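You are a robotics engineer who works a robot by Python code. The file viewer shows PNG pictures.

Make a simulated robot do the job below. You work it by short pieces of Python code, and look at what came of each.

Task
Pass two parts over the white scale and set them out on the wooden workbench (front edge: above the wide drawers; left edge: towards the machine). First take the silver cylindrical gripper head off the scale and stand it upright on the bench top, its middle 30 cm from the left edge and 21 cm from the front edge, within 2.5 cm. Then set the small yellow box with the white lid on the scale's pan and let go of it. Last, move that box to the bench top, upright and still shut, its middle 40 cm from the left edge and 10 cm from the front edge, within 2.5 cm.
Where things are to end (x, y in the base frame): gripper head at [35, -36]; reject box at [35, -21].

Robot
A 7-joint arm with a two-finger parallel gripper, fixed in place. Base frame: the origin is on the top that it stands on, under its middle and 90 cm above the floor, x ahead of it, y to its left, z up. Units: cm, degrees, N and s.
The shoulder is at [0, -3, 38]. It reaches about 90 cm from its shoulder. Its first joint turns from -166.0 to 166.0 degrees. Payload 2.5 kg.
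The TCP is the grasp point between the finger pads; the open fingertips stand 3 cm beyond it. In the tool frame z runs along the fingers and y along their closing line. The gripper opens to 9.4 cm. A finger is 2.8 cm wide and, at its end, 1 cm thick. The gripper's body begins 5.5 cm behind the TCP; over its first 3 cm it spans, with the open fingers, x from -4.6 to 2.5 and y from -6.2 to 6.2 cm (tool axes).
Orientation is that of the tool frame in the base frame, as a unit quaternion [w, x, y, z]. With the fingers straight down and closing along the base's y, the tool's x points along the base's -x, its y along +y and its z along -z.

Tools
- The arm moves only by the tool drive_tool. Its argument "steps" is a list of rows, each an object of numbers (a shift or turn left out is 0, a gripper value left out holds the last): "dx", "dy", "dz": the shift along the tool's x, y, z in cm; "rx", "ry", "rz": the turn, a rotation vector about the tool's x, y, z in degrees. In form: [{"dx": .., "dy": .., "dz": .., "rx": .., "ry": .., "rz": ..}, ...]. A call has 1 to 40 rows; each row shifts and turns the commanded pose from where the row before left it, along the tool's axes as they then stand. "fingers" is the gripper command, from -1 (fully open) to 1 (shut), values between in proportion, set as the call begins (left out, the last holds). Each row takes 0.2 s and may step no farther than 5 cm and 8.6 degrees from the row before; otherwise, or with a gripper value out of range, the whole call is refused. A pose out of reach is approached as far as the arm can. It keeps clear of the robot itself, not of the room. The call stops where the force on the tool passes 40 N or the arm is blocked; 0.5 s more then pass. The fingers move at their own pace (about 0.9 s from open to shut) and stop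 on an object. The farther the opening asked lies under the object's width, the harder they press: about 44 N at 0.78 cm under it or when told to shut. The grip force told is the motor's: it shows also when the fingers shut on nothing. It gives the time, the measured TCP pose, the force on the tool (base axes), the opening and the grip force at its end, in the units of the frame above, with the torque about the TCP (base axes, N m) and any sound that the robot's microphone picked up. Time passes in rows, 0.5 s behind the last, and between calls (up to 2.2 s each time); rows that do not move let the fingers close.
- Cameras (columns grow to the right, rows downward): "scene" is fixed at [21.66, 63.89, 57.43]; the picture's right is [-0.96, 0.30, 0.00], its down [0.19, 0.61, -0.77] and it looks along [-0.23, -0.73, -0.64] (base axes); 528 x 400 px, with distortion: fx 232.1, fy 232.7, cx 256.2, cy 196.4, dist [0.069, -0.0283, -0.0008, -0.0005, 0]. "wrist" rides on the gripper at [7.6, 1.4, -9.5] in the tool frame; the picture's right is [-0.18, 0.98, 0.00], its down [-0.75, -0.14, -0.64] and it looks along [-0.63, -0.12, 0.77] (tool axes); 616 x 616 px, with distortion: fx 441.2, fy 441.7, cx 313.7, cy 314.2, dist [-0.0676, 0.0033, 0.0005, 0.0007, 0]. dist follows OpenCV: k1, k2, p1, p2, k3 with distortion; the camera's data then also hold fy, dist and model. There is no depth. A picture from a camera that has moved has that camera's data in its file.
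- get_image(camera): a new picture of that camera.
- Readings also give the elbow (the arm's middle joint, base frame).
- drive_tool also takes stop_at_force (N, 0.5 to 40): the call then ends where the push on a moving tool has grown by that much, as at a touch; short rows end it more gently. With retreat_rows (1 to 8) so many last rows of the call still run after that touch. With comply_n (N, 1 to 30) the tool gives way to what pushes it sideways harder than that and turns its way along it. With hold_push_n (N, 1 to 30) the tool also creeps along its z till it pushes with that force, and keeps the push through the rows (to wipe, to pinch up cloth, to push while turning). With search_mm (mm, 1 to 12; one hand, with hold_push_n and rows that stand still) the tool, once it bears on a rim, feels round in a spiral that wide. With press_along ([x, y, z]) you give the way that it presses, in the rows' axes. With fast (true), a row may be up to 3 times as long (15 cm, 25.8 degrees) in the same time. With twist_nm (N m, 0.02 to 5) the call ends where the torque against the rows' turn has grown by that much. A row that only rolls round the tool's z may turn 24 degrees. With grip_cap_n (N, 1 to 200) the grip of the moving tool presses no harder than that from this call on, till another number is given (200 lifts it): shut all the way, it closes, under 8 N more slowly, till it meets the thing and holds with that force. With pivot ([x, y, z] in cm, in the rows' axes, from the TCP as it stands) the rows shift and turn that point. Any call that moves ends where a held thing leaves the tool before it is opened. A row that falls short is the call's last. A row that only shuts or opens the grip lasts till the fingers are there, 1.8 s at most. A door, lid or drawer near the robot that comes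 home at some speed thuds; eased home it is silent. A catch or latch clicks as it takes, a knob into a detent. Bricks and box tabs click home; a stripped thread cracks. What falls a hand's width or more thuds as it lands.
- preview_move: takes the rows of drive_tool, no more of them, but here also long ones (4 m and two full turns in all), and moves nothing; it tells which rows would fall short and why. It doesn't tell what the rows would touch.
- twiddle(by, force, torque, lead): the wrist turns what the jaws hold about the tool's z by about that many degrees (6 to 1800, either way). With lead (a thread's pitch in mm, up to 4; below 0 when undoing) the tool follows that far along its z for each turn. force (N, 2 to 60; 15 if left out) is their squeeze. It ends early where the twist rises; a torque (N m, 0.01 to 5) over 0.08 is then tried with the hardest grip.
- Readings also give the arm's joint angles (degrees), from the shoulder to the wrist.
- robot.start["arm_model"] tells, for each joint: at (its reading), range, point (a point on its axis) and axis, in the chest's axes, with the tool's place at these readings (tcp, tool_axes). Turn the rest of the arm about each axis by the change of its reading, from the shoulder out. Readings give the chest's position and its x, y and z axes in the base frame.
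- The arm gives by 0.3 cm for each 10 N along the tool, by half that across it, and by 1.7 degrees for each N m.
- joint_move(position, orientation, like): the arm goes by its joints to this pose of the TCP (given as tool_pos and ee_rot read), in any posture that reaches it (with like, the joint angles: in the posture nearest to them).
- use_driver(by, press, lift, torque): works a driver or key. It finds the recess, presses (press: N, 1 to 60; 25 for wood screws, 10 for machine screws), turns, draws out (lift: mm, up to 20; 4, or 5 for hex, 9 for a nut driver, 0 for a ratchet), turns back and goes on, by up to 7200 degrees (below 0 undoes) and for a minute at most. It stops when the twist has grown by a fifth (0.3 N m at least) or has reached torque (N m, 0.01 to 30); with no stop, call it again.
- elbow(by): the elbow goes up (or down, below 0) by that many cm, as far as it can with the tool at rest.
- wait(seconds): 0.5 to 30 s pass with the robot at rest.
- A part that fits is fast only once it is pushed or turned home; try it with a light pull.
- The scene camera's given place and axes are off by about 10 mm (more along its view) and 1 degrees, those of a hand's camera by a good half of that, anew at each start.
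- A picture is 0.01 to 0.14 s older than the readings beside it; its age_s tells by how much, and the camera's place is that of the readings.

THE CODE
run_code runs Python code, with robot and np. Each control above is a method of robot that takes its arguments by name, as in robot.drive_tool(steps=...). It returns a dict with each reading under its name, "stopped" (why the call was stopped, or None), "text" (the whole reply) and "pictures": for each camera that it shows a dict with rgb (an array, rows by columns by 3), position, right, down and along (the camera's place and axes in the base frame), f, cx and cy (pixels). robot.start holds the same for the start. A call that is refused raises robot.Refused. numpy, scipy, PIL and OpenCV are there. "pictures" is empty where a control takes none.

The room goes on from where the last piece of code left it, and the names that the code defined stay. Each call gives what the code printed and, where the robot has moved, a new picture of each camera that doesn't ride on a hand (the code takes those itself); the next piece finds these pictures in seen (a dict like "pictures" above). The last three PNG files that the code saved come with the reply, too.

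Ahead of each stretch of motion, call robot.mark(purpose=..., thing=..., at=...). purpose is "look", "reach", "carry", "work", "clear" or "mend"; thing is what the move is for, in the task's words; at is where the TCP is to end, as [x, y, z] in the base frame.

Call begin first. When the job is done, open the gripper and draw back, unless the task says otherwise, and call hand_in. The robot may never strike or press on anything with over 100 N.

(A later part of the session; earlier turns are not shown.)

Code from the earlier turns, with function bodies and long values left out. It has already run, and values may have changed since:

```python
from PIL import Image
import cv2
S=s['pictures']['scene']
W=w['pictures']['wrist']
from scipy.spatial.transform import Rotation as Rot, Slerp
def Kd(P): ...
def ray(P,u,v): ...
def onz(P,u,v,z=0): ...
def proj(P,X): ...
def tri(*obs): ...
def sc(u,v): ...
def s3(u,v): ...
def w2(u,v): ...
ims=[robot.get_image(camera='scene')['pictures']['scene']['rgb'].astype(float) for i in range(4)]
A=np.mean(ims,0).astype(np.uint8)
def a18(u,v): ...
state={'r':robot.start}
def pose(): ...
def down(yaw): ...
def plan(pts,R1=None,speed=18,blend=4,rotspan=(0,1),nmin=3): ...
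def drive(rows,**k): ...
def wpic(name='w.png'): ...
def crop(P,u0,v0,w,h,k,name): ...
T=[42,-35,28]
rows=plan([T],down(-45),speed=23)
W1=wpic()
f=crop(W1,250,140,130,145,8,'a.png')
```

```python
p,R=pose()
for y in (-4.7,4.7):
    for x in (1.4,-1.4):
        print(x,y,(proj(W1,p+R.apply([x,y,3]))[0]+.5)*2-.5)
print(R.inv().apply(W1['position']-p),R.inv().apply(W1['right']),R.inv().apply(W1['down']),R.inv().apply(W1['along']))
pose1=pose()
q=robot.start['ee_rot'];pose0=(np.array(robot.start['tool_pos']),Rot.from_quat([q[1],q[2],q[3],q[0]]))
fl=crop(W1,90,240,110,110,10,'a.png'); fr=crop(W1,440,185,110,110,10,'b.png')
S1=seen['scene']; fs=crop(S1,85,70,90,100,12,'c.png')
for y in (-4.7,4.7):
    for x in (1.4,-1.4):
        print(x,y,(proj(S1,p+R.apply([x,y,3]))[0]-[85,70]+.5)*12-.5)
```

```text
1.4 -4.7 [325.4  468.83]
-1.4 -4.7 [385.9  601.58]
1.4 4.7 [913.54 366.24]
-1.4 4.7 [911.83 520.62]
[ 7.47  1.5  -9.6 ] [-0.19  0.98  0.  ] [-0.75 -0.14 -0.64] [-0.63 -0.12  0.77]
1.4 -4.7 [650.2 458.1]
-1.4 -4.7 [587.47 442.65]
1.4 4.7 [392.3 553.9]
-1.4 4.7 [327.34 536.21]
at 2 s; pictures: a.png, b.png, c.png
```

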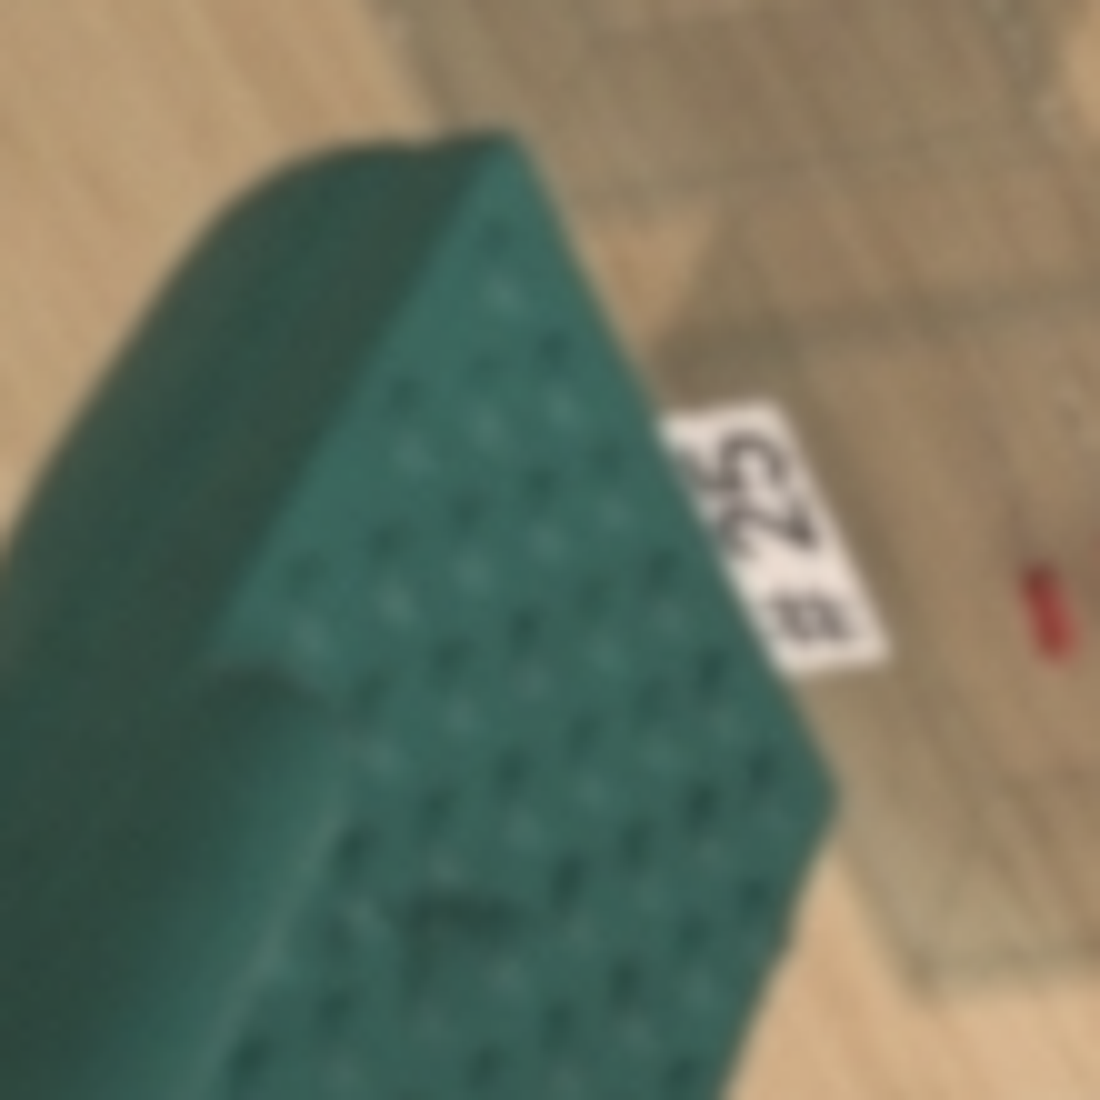

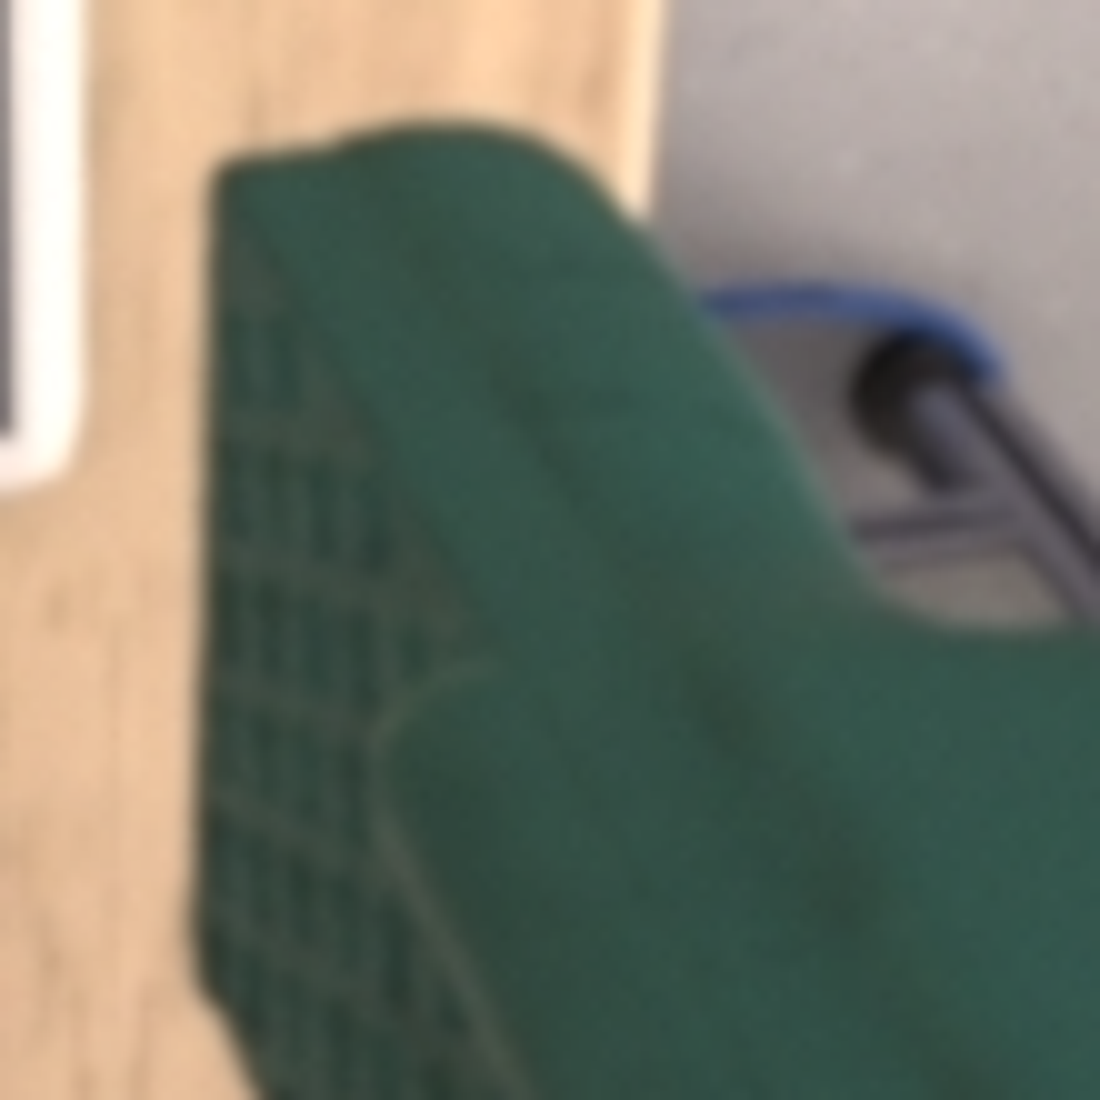

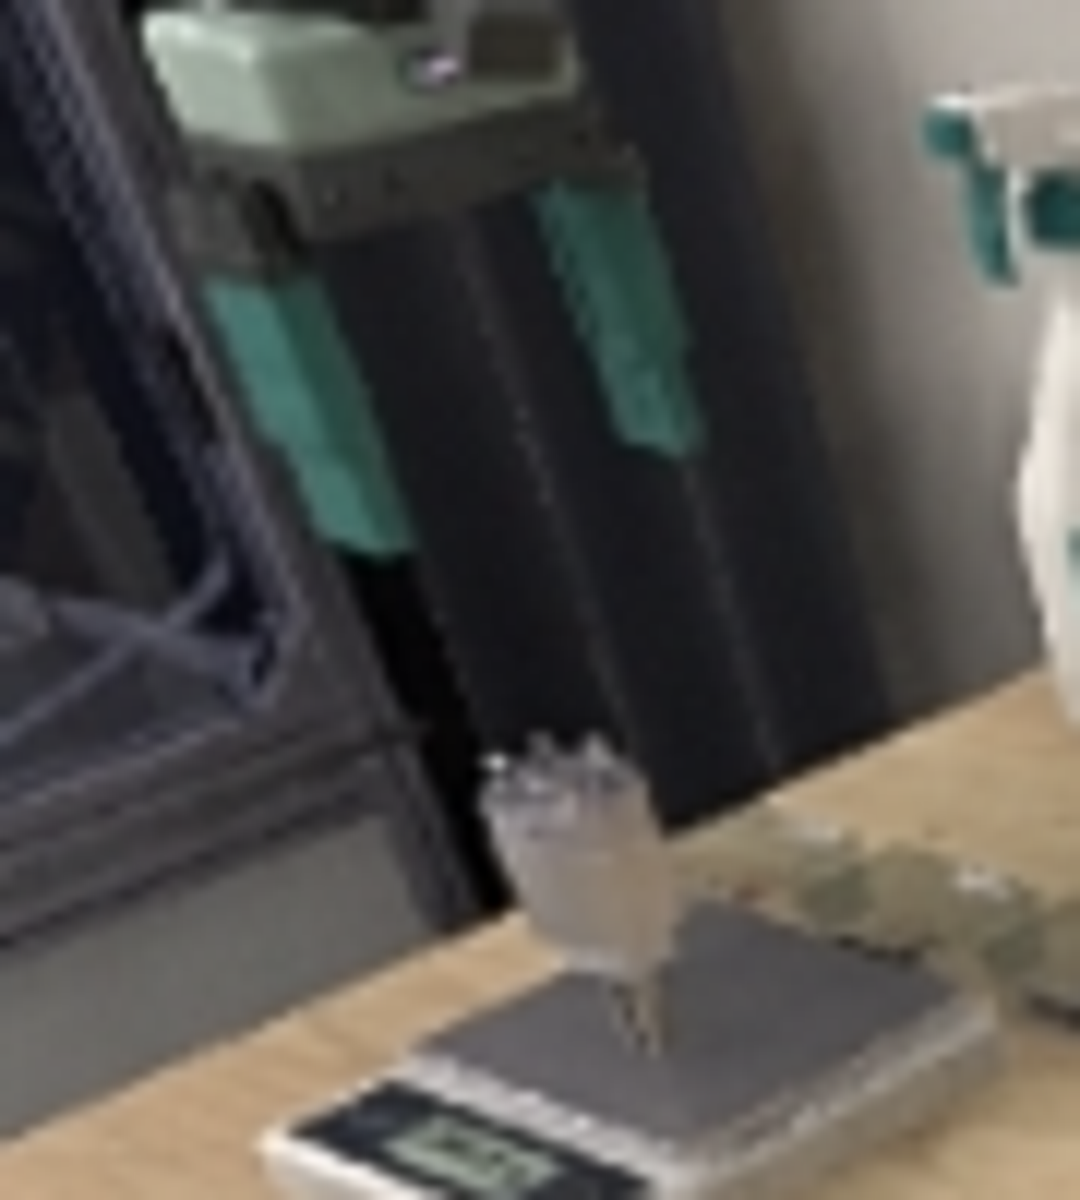

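```python
from scipy.optimize import least_squares
def corr(P,x,tp=None):
    Q=dict(P)
    if tp is None: d=x[6:9];Rr=Rot.from_rotvec(np.radians(x[9:12]))
    else: d=tp[1].apply(x[0:3]);Rr=Rot.from_rotvec(tp[1].apply(np.radians(x[3:6])))
    Q['position']=P['position']+d
    for k in ('right','down','along'): Q[k]=Rr.apply(P[k])
    return Q
cams={'S':(S,None),'W0':(W,pose0),'W1':(W1,pose1)}
obs={ 'FL':[('S',sc(58,635)),('W0',w2(213,533))],
 'panFL':[('S',a18(300,645)),('W0',w2(54,295)),('W1',w2(766,486))],
 'panFR':[('S',a18(735,790)),('W0',w2(135,28)),('W1',w2(729,122))],
 'panBR':[('S',a18(1145,550)),('W1',w2(339,200))],
 'panBL':[('S',a18(770,410)),('W1',w2(453,533))],
 'd1':[('W0',w2(199,160)),('W1',w2(853,215))],
 'd2':[('W0',w2(113,243)),('W1',w2(797,386))],
 'd3':[('W0',w2(151,130)),('W1',w2(785,225))],
 'd4':[('W0',w2(159,270)),('W1',w2(858,377))],
 'k1':[('W0',w2(246,96)),('W1',w2(877,94)),('S',a18(530,930))],
 'k2':[('W0',w2(156,340)),('W1',w2(882,457)),('S',a18(120,770))],
 'k3':[('W0',w2(157,39)),('W1',w2(749,116)),('S',a18(682,845))],
 'k4':[('W0',w2(75,296)),('W1',w2(781,471)),('S',a18(280,685))],
 'top':[('S',a18(540,238)),('W1',f(482,727))],
 'boxBL':[('S',sc(960,480)),('W1',w2(43,49))]}
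zfix={'FL':0.0}
tips=[((1,-1),fl(515,125)),((-1,-1),fl(840,795)),((1,1),fr(213,165)),((-1,1),fr(192,970))]
stips=[((1,-1),fs(680,460)),((-1,-1),fs(620,440)),((1,1),fs(417,552))]
def BA():
    names=list(obs)
    X0=np.concatenate([np.zeros(12),[2.9,1.3]]+[tri(*[(cams[c][0],*uv) for c,uv in obs[n]])[0] for n in names])
    def res(x):
        C={k:corr(P,x,tp) for k,(P,tp) in cams.items()}
        r=[x[0:3]/.45,x[3:6]/.45,x[6:9]/.9,x[9:12]/.7,[(x[12]-2.9)/.3,(x[13]-1.3)/.15]]
        for i,n in enumerate(names):
            X=x[14+3*i:17+3*i]
            for c,uv in obs[n]: r.append((proj(C[c],X)[0]-uv)/(.5 if c=='S' else .9))
            if n in zfix: r.append([(X[2]-zfix[n])/.15])
        for (a,b),uv in tips: r.append((proj(C['W1'],pose1[0]+pose1[1].apply([a*x[13],b*4.7,x[12]]))[0]-uv)/2)
        for (a,b),uv in stips: r.append((proj(C['S'],pose1[0]+pose1[1].apply([a*x[13],b*4.7,x[12]]))[0]-uv)/.6)
        return np.concatenate(r)
    o=least_squares(res,X0);x=o.x
    sd=np.sqrt(np.diag(np.linalg.inv(o.jac.T@o.jac)))
    print('cost',o.cost,len(o.fun),'\n',x[:14],'\n',sd[:14])
    for i,n in enumerate(names): print(n,x[14+3*i:17+3*i],sd[14+3*i:17+3*i])
    return x
xc=BA()
```

```text
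cost 14.554686654453219 101 
 [-0.29  0.33  0.82  0.4   0.68 -0.1   0.24  0.22  0.48 -0.14  0.77  0.55
  2.58  1.36] 
 [0.08 0.08 0.22 0.18 0.27 0.24 0.58 0.68 0.66 0.35 0.27 0.33 0.22 0.04]
FL [ 70.67 -42.38  -0.  ] [0.27 0.38 0.15]
panFL [ 53.4  -41.36   3.78] [0.19 0.23 0.34]
panFR [ 43.44 -31.27   3.81] [0.12 0.13 0.32]
panBR [ 33.66 -40.8    4.16] [0.09 0.19 0.43]
panBL [ 43.41 -50.92   4.13] [0.16 0.4  0.51]
d1 [ 49.16 -31.17   3.04] [0.16 0.16 0.36]
d2 [ 51.82 -37.37   3.  ] [0.18 0.21 0.38]
d3 [ 47.42 -32.88   2.93] [0.15 0.16 0.37]
d4 [ 53.57 -35.65   3.03] [0.19 0.2  0.37]
k1 [ 47.11 -27.77   3.14] [0.14 0.13 0.31]
k2 [ 56.99 -37.74   2.91] [0.2  0.22 0.32]
k3 [ 44.05 -30.79   3.08] [0.12 0.13 0.33]
k4 [ 53.81 -40.7    3.12] [0.19 0.23 0.34]
top [ 44.58 -39.07  14.43] [0.12 0.18 0.36]
boxBL [ 22.92 -42.08   3.28] [0.16 0.19 0.45]
at 2 s; pictures: none, as the robot has not moved
```

```python
T=[44.6,-39.15,19.5]
robot.mark(purpose='reach',thing='silver cylindrical gripper head',at=T)
drive(plan([[44.6,-39.15,22.5],T],down(-45),speed=14,blend=2))
W2=wpic();pose2=pose()
```

```text
clock: 4.1
tool_pos: [44.7, -39.05, 19.46]
ee_rot: [0.001, 0.383, 0.924, 0.0]
force: [0.1, -0.6, 0.1]
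wrist_torque: [-0.01, -0.01, 0.01]
gripper_width: 9.4
grasp_force: 0.1
joint angles: [31.9, 50.9, -11.6, 80.7, 12.0, 49.5, -2.1]
elbow: [25.7, -19.89, 58.08]
joints allow a turn about the tool's z of: [200.0, -210.0]
chest position: [-0.0, 0.0, 38.01]
chest axes: [[1.0, 0.0, 0.0], [0.0, 1.0, 0.0], [0.0, 0.0, 1.0]]
at 4 s; pictures: scene, w.png
```

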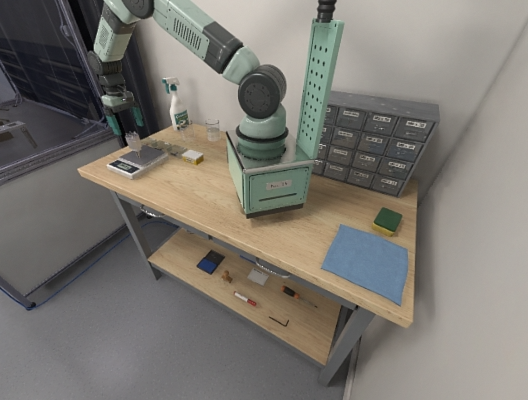

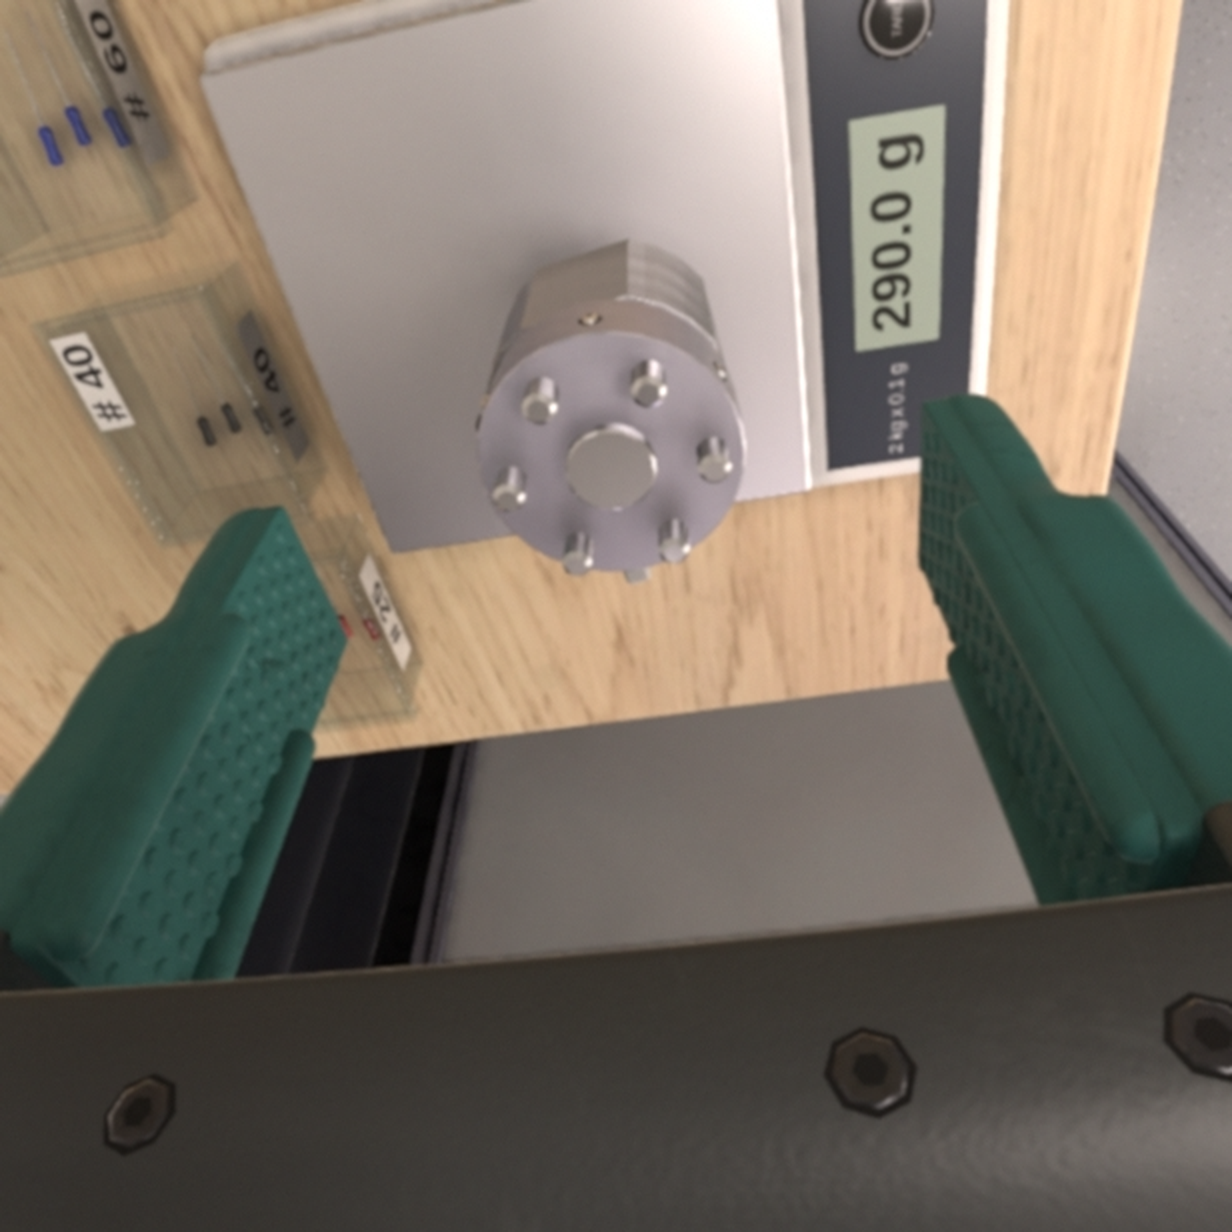

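```python
cams['W2']=(W2,pose2)
for n,p in dict(panFL=(810,489),panBR=(203,76),panBL=(391,553),d1=(946,104),d2=(856,352),d3=(848,119),d4=(939,340),k4=(828,471),top=(611,447)).items(): obs[n].append(('W2',w2(*p)))
obs['boss']=[('W1',f(483,758)),('W2',w2(611,469))]
obs['p1']=[('W1',f(575,575)),('W2',w2(648,388))]
obs['p2']=[('W1',f(236,822)),('W2',w2(508,495))]
obs['p3']=[('W1',f(736,755)),('W2',w2(715,465))]
obs['ball']=[('W1',f(434,402)),('W2',w2(591,318))]
obs['flatbotR']=[('W1',f(522,165)),('W2',w2(628,239))]
obs['flatbotL']=[('W1',f(283,238)),('W2',w2(535,272))]
obs['l40a']=[('W1',w2(209,374)),('W2',w2(50,340))]
obs['l40b']=[('W1',w2(265,437)),('W2',w2(134,424))]
xc=BA()
C={k:corr(P,xc,tp) for k,(P,tp) in cams.items()}
f2=crop(W2,230,105,155,195,7,'a.png')
print('front',[onz(C['W1'],*w2(*p),0) for p in [(1038,0),(1010,400)]],[onz(C['W2'],*w2(*p),0) for p in [(1182,0),(1115,450)]],onz(C['W0'],*w2(478,0)),onz(C['S'],*s3(1238,966)))
print('left',[onz(C['W1'],*w2(*p),0) for p in [(325,714),(945,632)]],[onz(C['W2'],*w2(*p),0) for p in [(316,759),(948,680)]],onz(C['W0'],*w2(0,429)))
for z in (0,1,2,3): print('body',z,[onz(C['W1'],*w2(*p),z) for p in [(352,162),(600,107),(868,60)]])
print('scale foot by scene',[onz(C['S'],*a18(*p),0) for p in [(560,1025),(1195,650)]])
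print('foot',onz(C['S'],*a18(662,648),3.8))
```

```text
cost 24.74043161443341 155 
 [-0.21  0.18  0.78  0.02  0.61 -0.61 -0.31  0.66  0.85  0.04  0.58  0.78
  2.62  1.37] 
 [0.06 0.04 0.22 0.08 0.1  0.11 0.56 0.62 0.64 0.34 0.24 0.31 0.22 0.03]
FL [ 70.86 -41.87   0.  ] [0.2  0.26 0.15]
panFL [ 53.7  -41.23   3.58] [0.12 0.11 0.3 ]
panFR [ 43.56 -31.16   3.57] [0.07 0.08 0.3 ]
panBR [ 33.76 -40.82   3.89] [0.07 0.11 0.34]
panBL [ 43.74 -51.06   3.74] [0.09 0.32 0.47]
d1 [ 49.32 -30.99   2.91] [0.09 0.06 0.29]
d2 [ 52.07 -37.2    2.82] [0.12 0.09 0.32]
d3 [ 47.59 -32.73   2.73] [0.08 0.06 0.3 ]
d4 [ 53.81 -35.47   2.86] [0.12 0.08 0.3 ]
k1 [ 47.22 -27.6    2.96] [0.09 0.07 0.29]
k2 [ 57.24 -37.54   2.72] [0.14 0.13 0.31]
k3 [ 44.18 -30.67   2.85] [0.08 0.08 0.3 ]
k4 [ 54.12 -40.62   2.84] [0.13 0.11 0.3 ]
top [ 44.66 -38.94  14.31] [0.1  0.14 0.35]
boxBL [ 22.95 -42.22   2.92] [0.15 0.17 0.42]
boss [ 45.74 -40.6   11.43] [ 3.05  4.73 10.14]
p1 [ 44.31 -37.36  15.14] [0.42 0.54 1.51]
p2 [ 43.52 -40.4   14.94] [0.23 0.57 1.03]
p3 [ 45.9  -37.72  15.42] [0.52 0.52 1.34]
ball [ 43.26 -37.52  13.36] [0.17 0.3  0.93]
flatbotR [ 43.72 -37.1    8.91] [0.15 0.21 0.86]
flatbotL [ 42.59 -39.1    7.9 ] [0.12 0.31 0.98]
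l40a [ 31.89 -50.47   2.95] [0.16 0.34 0.54]
l40b [ 34.86 -51.94   2.81] [0.14 0.46 0.66]
front [array([ 50.51, -21.89,   0.  ]), array([ 61.49, -32.81,   0.  ])] [array([ 53.63, -25.  ,   0.  ]), array([ 63.59, -34.82,   0.  ])] [ 45.79 -16.66   0.  ] [-21.43  51.48   0.  ]
left [array([ 44.01, -69.22,   0.  ]), array([ 69.23, -43.87,   0.  ])] [array([ 46.38, -66.79,   0.  ]), array([ 67.09, -46.09,  -0.  ])] [ 61.16 -51.79   0.  ]
body 0 [array([ 33.08, -40.69,   0.  ]), array([ 39.93, -33.76,   0.  ]), array([ 46.96, -26.87,   0.  ])]
body 1 [array([ 33.22, -40.37,   1.  ]), array([ 39.88, -33.62,   1.  ]), array([ 46.72, -26.93,   1.  ])]
body 2 [array([ 33.35, -40.05,   2.  ]), array([ 39.82, -33.49,   2.  ]), array([ 46.47, -26.98,   2.  ])]
body 3 [array([ 33.48, -39.73,   3.  ]), array([ 39.77, -33.35,   3.  ]), array([ 46.23, -27.03,   3.  ])]
scale foot by scene [array([ 47.69, -28.19,   0.  ]), array([ 33.58, -42.28,   0.  ])]
foot [ 45.19 -38.62   3.8 ]
at 4 s; pictures: a.png
```

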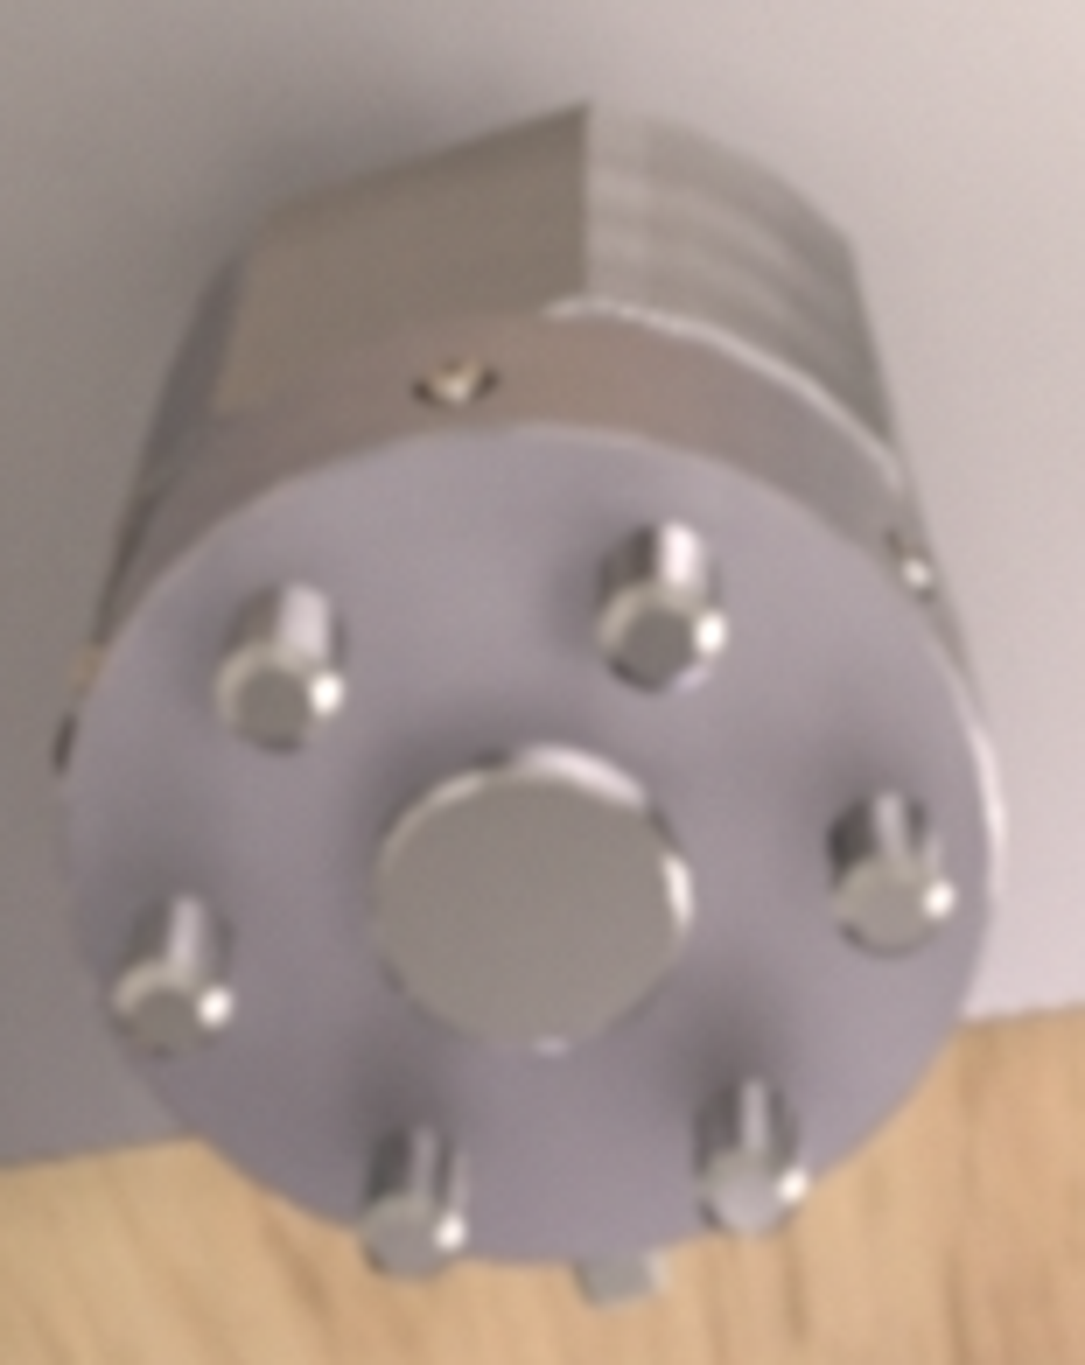

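```python
e2=[f2(*p) for p in [(535,424),(700,455),(850,545),(950,665),(1000,820),(975,990),(880,1140),(700,1243),(520,1262),(330,1225),(190,1135),(100,1000),(65,830),(110,670),(230,530),(370,455)]]
e1=[f(*p) for p in [(490,433),(620,455),(740,545),(815,700),(790,860),(720,945),(600,1005),(480,1022),(330,995),(260,952),(170,830),(148,720),(190,590),(310,475)]]
for z in (13.5,14,14.3,14.6,15):
    out=[]
    for c,e in (('W1',e1),('W2',e2)):
        Pp=np.array([onz(C[c],*uv,z)[:2] for uv in e])
        o=least_squares(lambda x:np.linalg.norm(Pp-x[:2],axis=1)-x[2],[44.6,-39,2.5]);out.append((o.x.round(3).tolist(),round(o.fun.std(),3)))
    print(z,out)
c0=np.array([44.66,-38.95])
for z in (7.5,8,8.5,9):
    print(z)
    for p in [(215,280),(270,212),(588,100),(680,115),(770,165),(845,235)]:
        d=onz(C['W2'],*f2(*p),z)[:2]-c0;print('  ',p,round(np.linalg.norm(d),2),round(np.degrees(np.arctan2(d[1],d[0])),1),end='')
    print()
    for p in [(230,310),(283,238),(522,165),(600,175),(680,215),(722,260)]:
        d=onz(C['W1'],*f(*p),z)[:2]-c0;print('  ',p,round(np.linalg.norm(d),2),round(np.degrees(np.arctan2(d[1],d[0])),1),end='')
    print()
d=onz(C['W2'],*f2(588,100),8.3)-onz(C['W2'],*f2(270,212),8.3);print('flat dir',np.degrees(np.arctan2(d[1],d[0])),np.linalg.norm(d))
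print('foot',onz(C['W1'],*f(515,145),3.7)[:2]-c0,onz(C['W1'],*f(437,168),3.7)[:2]-c0)
g=cv2.createCLAHE(3,(3,3)).apply(cv2.cvtColor(W2['rgb'][105:300,230:385],cv2.COLOR_RGB2GRAY))
Image.fromarray(g).resize((155*7,195*7),Image.BICUBIC).save('a.png')
fs2=crop(seen['scene'],95,95,80,85,14,'c.png')
```

```text
13.5 [([45.022, -39.53, 2.484], np.float64(0.023)), ([45.081, -39.529, 2.494], np.float64(0.017))]
14 [([44.872, -39.301, 2.431], np.float64(0.023)), ([44.932, -39.299, 2.408], np.float64(0.016))]
14.3 [([44.782, -39.164, 2.399], np.float64(0.022)), ([44.843, -39.16, 2.357], np.float64(0.016))]
14.6 [([44.691, -39.026, 2.367], np.float64(0.022)), ([44.753, -39.022, 2.306], np.float64(0.016))]
15 [([44.571, -38.843, 2.325], np.float64(0.022)), ([44.634, -38.838, 2.238], np.float64(0.015))]
7.5
   (215, 280) 2.24 -159.0   (270, 212) 2.04 -173.9   (588, 100) 1.71 114.9   (680, 115) 1.82 95.8   (770, 165) 1.96 75.8   (845, 235) 2.15 57.6
   (230, 310) 2.31 -152.0   (283, 238) 2.02 -172.0   (522, 165) 1.56 116.4   (600, 175) 1.71 93.6   (680, 215) 1.93 70.3   (722, 260) 2.07 55.3
8
   (215, 280) 2.23 -163.5   (270, 212) 2.07 -178.3   (588, 100) 1.85 115.7   (680, 115) 1.94 98.1   (770, 165) 2.03 79.4   (845, 235) 2.18 61.8
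   (230, 310) 2.3 -157.2   (283, 238) 2.09 -177.2   (522, 165) 1.74 117.2   (600, 175) 1.86 96.7   (680, 215) 2.03 74.9   (722, 260) 2.12 60.5
8.5
   (215, 280) 2.23 -167.9   (270, 212) 2.12 177.5   (588, 100) 1.98 116.3   (680, 115) 2.06 100.2   (770, 165) 2.12 82.8   (845, 235) 2.22 65.9
   (230, 310) 2.3 -162.3   (283, 238) 2.17 178.1   (522, 165) 1.92 117.9   (600, 175) 2.02 99.4   (680, 215) 2.14 79.1   (722, 260) 2.19 65.4
9
   (215, 280) 2.25 -172.4   (270, 212) 2.18 173.5   (588, 100) 2.12 116.8   (680, 115) 2.18 102.1   (770, 165) 2.21 85.9   (845, 235) 2.27 69.8
   (230, 310) 2.33 -167.4   (283, 238) 2.26 173.6   (522, 165) 2.1 118.4   (600, 175) 2.18 101.7   (680, 215) 2.26 82.9   (722, 260) 2.27 69.9
flat dir 53.60779217405515 2.113565927661763
foot [-0.09  0.39] [-0.57 -0.21]
at 4 s; pictures: a.png, c.png
```

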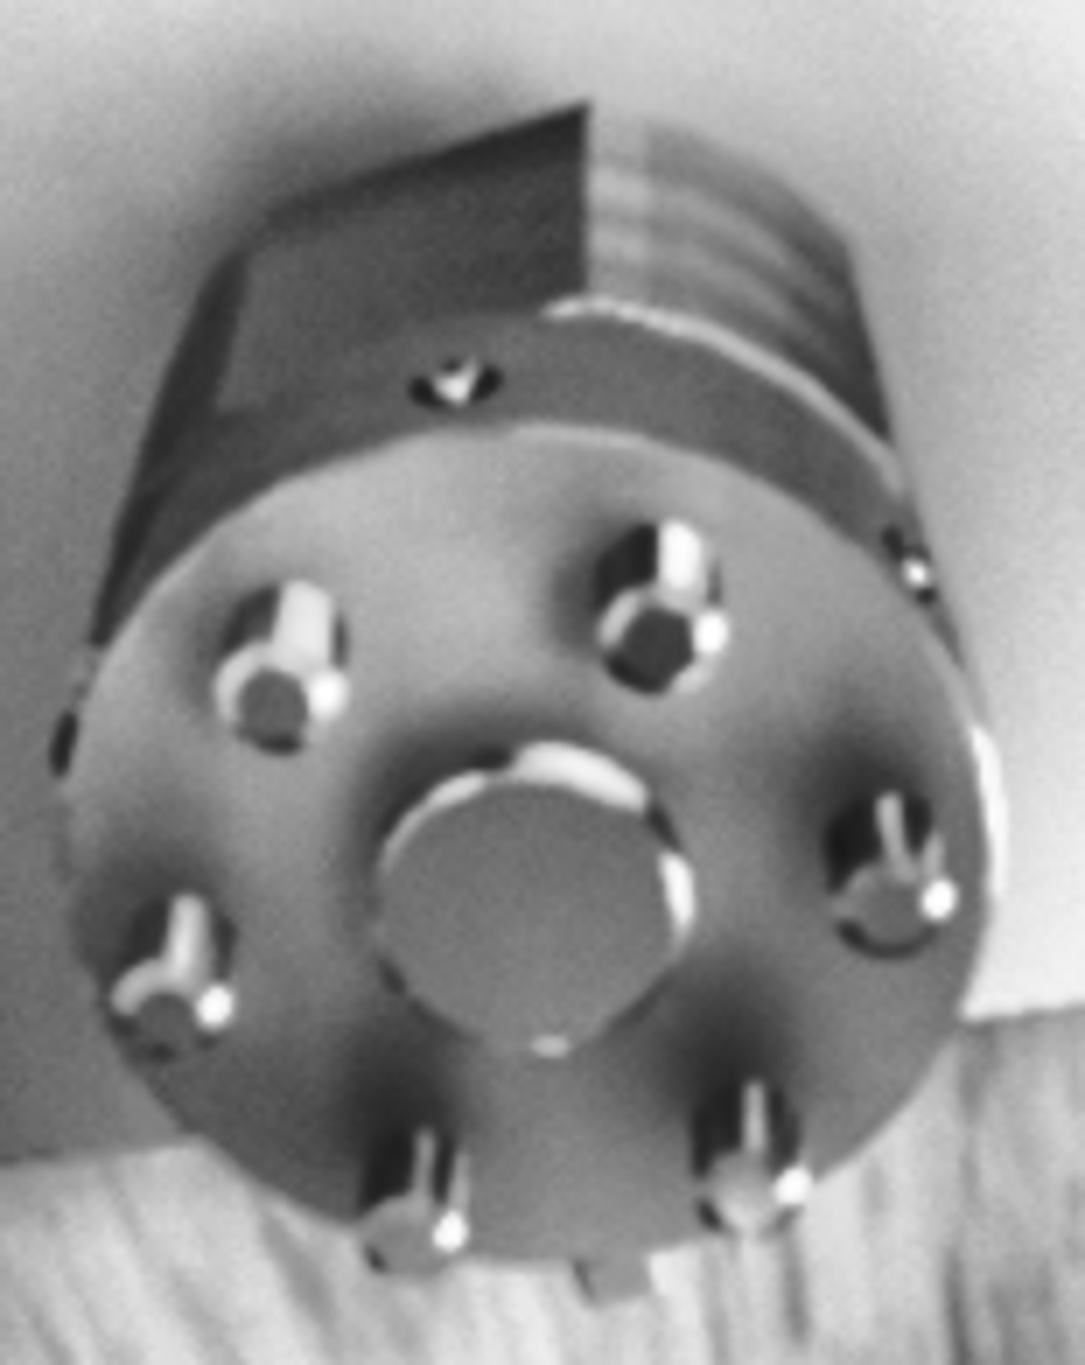

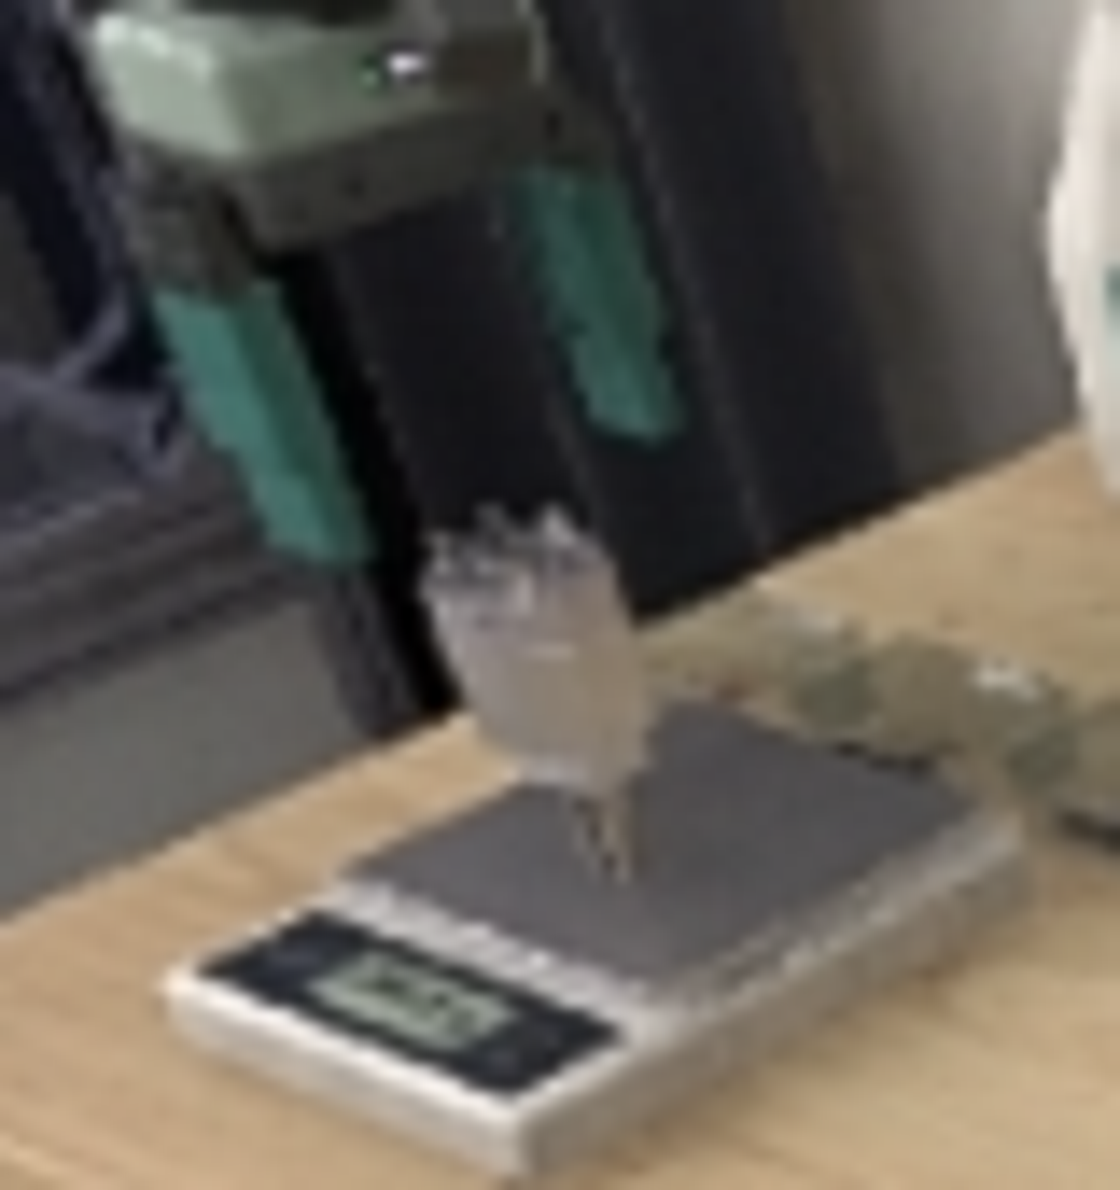

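```python
c0=np.array([45.03,-39.5])
for z in (7.5,8,8.5):
    print(z,[(round(float(np.linalg.norm(d)),2),round(float(np.degrees(np.arctan2(d[1],d[0]))))) for d in [onz(C['W2'],*f2(*p),z)[:2]-c0 for p in [(215,280),(270,212),(588,100),(680,115),(770,165),(845,235)]]])
for z in (12.5,13):
    print('balls',z,[(round(float(np.linalg.norm(d)),2),round(float(np.degrees(np.arctan2(d[1],d[0]))))) for d in [onz(C['W2'],*f2(*p),z)[:2]-c0 for p in [(455,380),(915,570),(85,670),(62,740),(615,1295)]]])
T=[45.0,-39.48,11.0]
robot.mark(purpose='reach',thing='silver cylindrical gripper head',at=T)
drive(plan([[45.0,-39.48,16.5],T],down(-36.5),speed=10,blend=2,rotspan=(0,.7)))
W3=wpic();pose3=pose()
print(pose3[1].as_matrix().round(4).tolist())
```

```text
7.5 [(2.48, -174), (2.42, 172), (2.37, 117), (2.43, 103), (2.45, 87), (2.49, 72)]
8 [(2.51, -178), (2.49, 169), (2.51, 118), (2.55, 105), (2.55, 90), (2.56, 75)]
8.5 [(2.56, 178), (2.57, 166), (2.64, 118), (2.68, 106), (2.65, 92), (2.63, 78)]
balls 12.5 [(2.35, 134), (2.43, 67), (2.53, -162), (2.61, -152), (3.51, -47)]
balls 13 [(2.53, 133), (2.51, 72), (2.53, -167), (2.56, -158), (3.15, -46)]
clock: 5.9
tool_pos: [44.98, -39.72, 10.97]
ee_rot: [-0.002, 0.314, 0.949, 0.002]
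force: [0.7, -0.3, -0.3]
wrist_torque: [0.01, 0.0, -0.01]
gripper_width: 9.4
grasp_force: 0.1
joint angles: [34.2, 60.2, -8.3, 78.1, 10.8, 42.7, -9.8]
elbow: [27.36, -22.34, 53.2]
joints allow a turn about the tool's z of: [210.0, -200.0]
chest position: [-0.0, 0.0, 38.01]
chest axes: [[1.0, 0.0, 0.0], [0.0, 1.0, 0.0], [0.0, 0.0, 1.0]]
[[-0.8026, 0.5965, -0.0025], [0.5964, 0.8026, 0.0051], [0.0051, 0.0025, -1.0]]
at 6 s; pictures: scene, w.png
```

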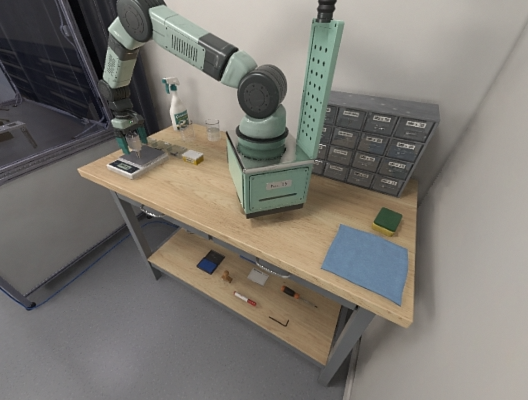

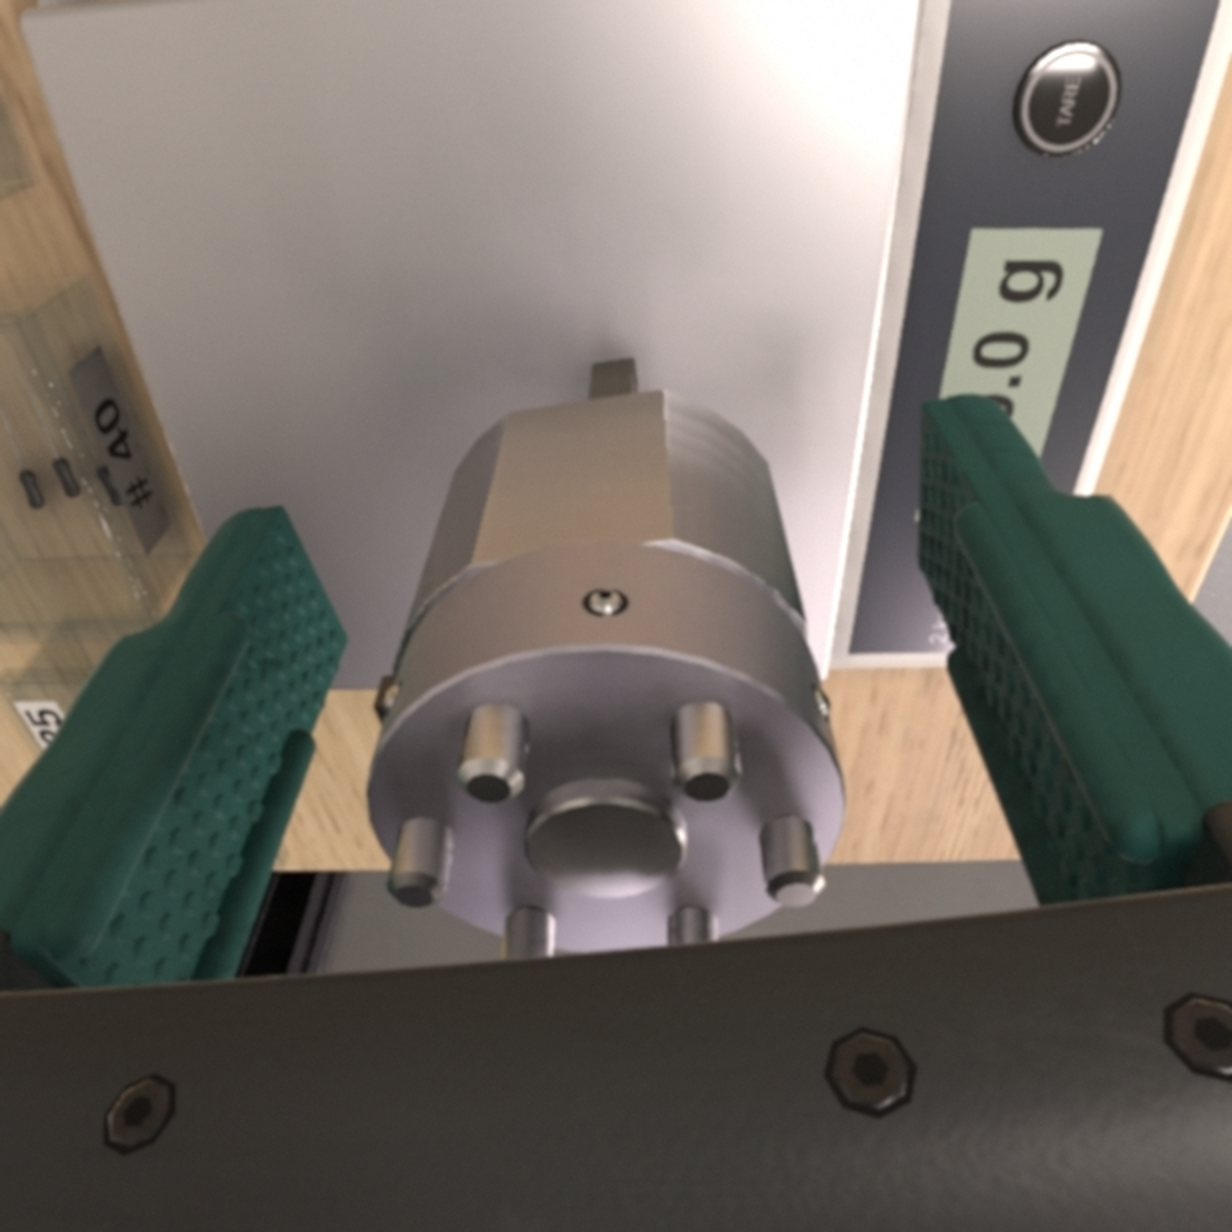

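```python
cams['W3']=(W3,pose3)
obs.pop('top');obs.pop('boss')
for n,p in dict(panBR=(24,14),d1=(1103,228),d3=(971,228),k4=(850,653),ball=(605,602),flatbotR=(664,391),flatbotL=(506,415)).items(): obs[n].append(('W3',w2(*p)))
obs['p1']=[('W1',f(572,582)),('W2',f2(655,640)),('W3',w2(706,785))]
obs['p2']=[('W1',f(230,828)),('W2',f2(163,1018)),('W3',w2(413,894))]
obs['p3']=[('W1',f(735,762)),('W2',f2(885,915)),('W3',w2(796,893))]
obs['p4']=[('W2',f2(272,705)),('W3',w2(488,787))]
obs['boss']=[('W1',f(483,760)),('W2',f2(527,915)),('W3',w2(604,851))]
obs['footR']=[('W1',f(515,145)),('W3',w2(635,358))]
obs['footL']=[('W1',f(437,168)),('W3',w2(592,363))]
xc=BA()
C={k:corr(P,xc,tp) for k,(P,tp) in cams.items()}
for n in ('boss','p2','p3','footR','footL','flatbotR','flatbotL'):
    X,e=tri(*[(C[c],*uv) for c,uv in obs[n]]);print(n,X,e,pose3[1].inv().apply(X-pose3[0]))
```

```text
cost 41.32660229309406 183 
 [-0.24  0.32  0.83  0.34  0.41 -0.28 -0.17  0.64  0.67 -0.07  0.53  0.69
  2.56  1.36] 
 [0.04 0.03 0.22 0.05 0.07 0.08 0.56 0.6  0.63 0.33 0.23 0.31 0.22 0.03]
FL [ 70.99 -42.3   -0.01] [0.19 0.24 0.15]
panFL [ 53.67 -41.38   3.69] [0.11 0.11 0.29]
panFR [ 43.61 -31.33   3.55] [0.07 0.07 0.29]
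panBR [ 33.81 -40.84   4.1 ] [0.07 0.08 0.28]
panBL [ 43.72 -51.24   3.74] [0.09 0.31 0.46]
d1 [ 49.36 -31.15   3.  ] [0.07 0.04 0.25]
d2 [ 52.07 -37.35   2.92] [0.11 0.08 0.31]
d3 [ 47.63 -32.87   2.93] [0.07 0.04 0.26]
d4 [ 53.81 -35.64   2.93] [0.11 0.07 0.3 ]
k1 [ 47.3  -27.79   2.91] [0.08 0.06 0.28]
k2 [ 57.29 -37.81   2.7 ] [0.13 0.12 0.3 ]
k3 [ 44.24 -30.85   2.82] [0.07 0.07 0.29]
k4 [ 54.08 -40.75   3.03] [0.1  0.08 0.26]
boxBL [ 22.96 -42.27   3.01] [0.15 0.16 0.41]
p1 [ 44.39 -37.51  15.08] [0.05 0.05 0.23]
p2 [ 43.55 -40.47  15.07] [0.04 0.06 0.23]
p3 [ 46.13 -38.02  15.05] [0.05 0.05 0.23]
ball [ 43.22 -37.47  13.75] [0.05 0.05 0.24]
flatbotR [ 43.69 -37.08   9.38] [0.07 0.07 0.31]
flatbotL [ 42.48 -38.77   9.2 ] [0.06 0.11 0.33]
l40a [ 31.77 -50.72   2.75] [0.16 0.34 0.54]
l40b [ 34.74 -52.3    2.51] [0.14 0.46 0.65]
p4 [ 43.14 -38.75  15.08] [0.05 0.06 0.23]
boss [ 44.84 -39.25  14.57] [0.05 0.06 0.23]
footR [ 44.29 -38.25   5.23] [0.24 0.27 0.91]
footL [ 43.88 -38.93   4.93] [0.27 0.37 1.13]
boss [ 44.83 -39.23  14.59] [0.04, 0.06, 0.01] [ 0.44  0.31 -3.62]
p2 [ 43.53 -40.46  15.08] [0.06, 0.05, 0.01] [ 0.74 -1.45 -4.11]
p3 [ 46.11 -38.01  15.06] [0.03, 0.03, 0.0] [ 0.13  2.06 -4.09]
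footR [ 44.29 -38.26   5.24] [0.01, 0.01] [1.4  0.74 5.74]
footL [ 43.88 -38.93   4.93] [0.01, 0.01] [ 1.32 -0.04  6.05]
flatbotR [ 43.65 -37.05   9.49] [0.07, 0.07, 0.0] [2.65 1.34 1.5 ]
flatbotL [ 42.48 -38.78   9.15] [0.06, 0.05, 0.02] [ 2.56 -0.74  1.83]
at 6 s; pictures: none, as the robot has not moved
```

```python
def fw(w): return float(1-2*w/9.4)
T=(pose3[0]+pose3[1].apply([.4,.3,0])).round(2).tolist()
robot.mark(purpose='reach',thing='silver cylindrical gripper head',at=T)
drive([dict(dx=.2,dy=.15)]*2,fingers=fw(6.3))
W4=wpic();pose4=pose()
print(pose4[1].inv().apply(np.array([44.83,-39.23,14.59])-pose4[0]))
```

```text
clock: 6.6
tool_pos: [44.69, -38.93, 11.16]
ee_rot: [-0.001, 0.313, 0.95, 0.002]
force: [0.1, 0.1, 1.2]
wrist_torque: [-0.02, 0.0, 0.01]
gripper_width: 6.3
grasp_force: 0.0
joint angles: [33.8, 59.6, -8.3, 79.5, 10.8, 41.8, -9.6]
elbow: [27.69, -22.21, 53.67]
joints allow a turn about the tool's z of: [210.0, -200.0]
chest position: [-0.0, 0.0, 38.01]
chest axes: [[1.0, 0.0, 0.0], [0.0, 1.0, 0.0], [0.0, 0.0, 1.0]]
[-0.28 -0.15 -3.43]
at 7 s; pictures: scene, w.png
```

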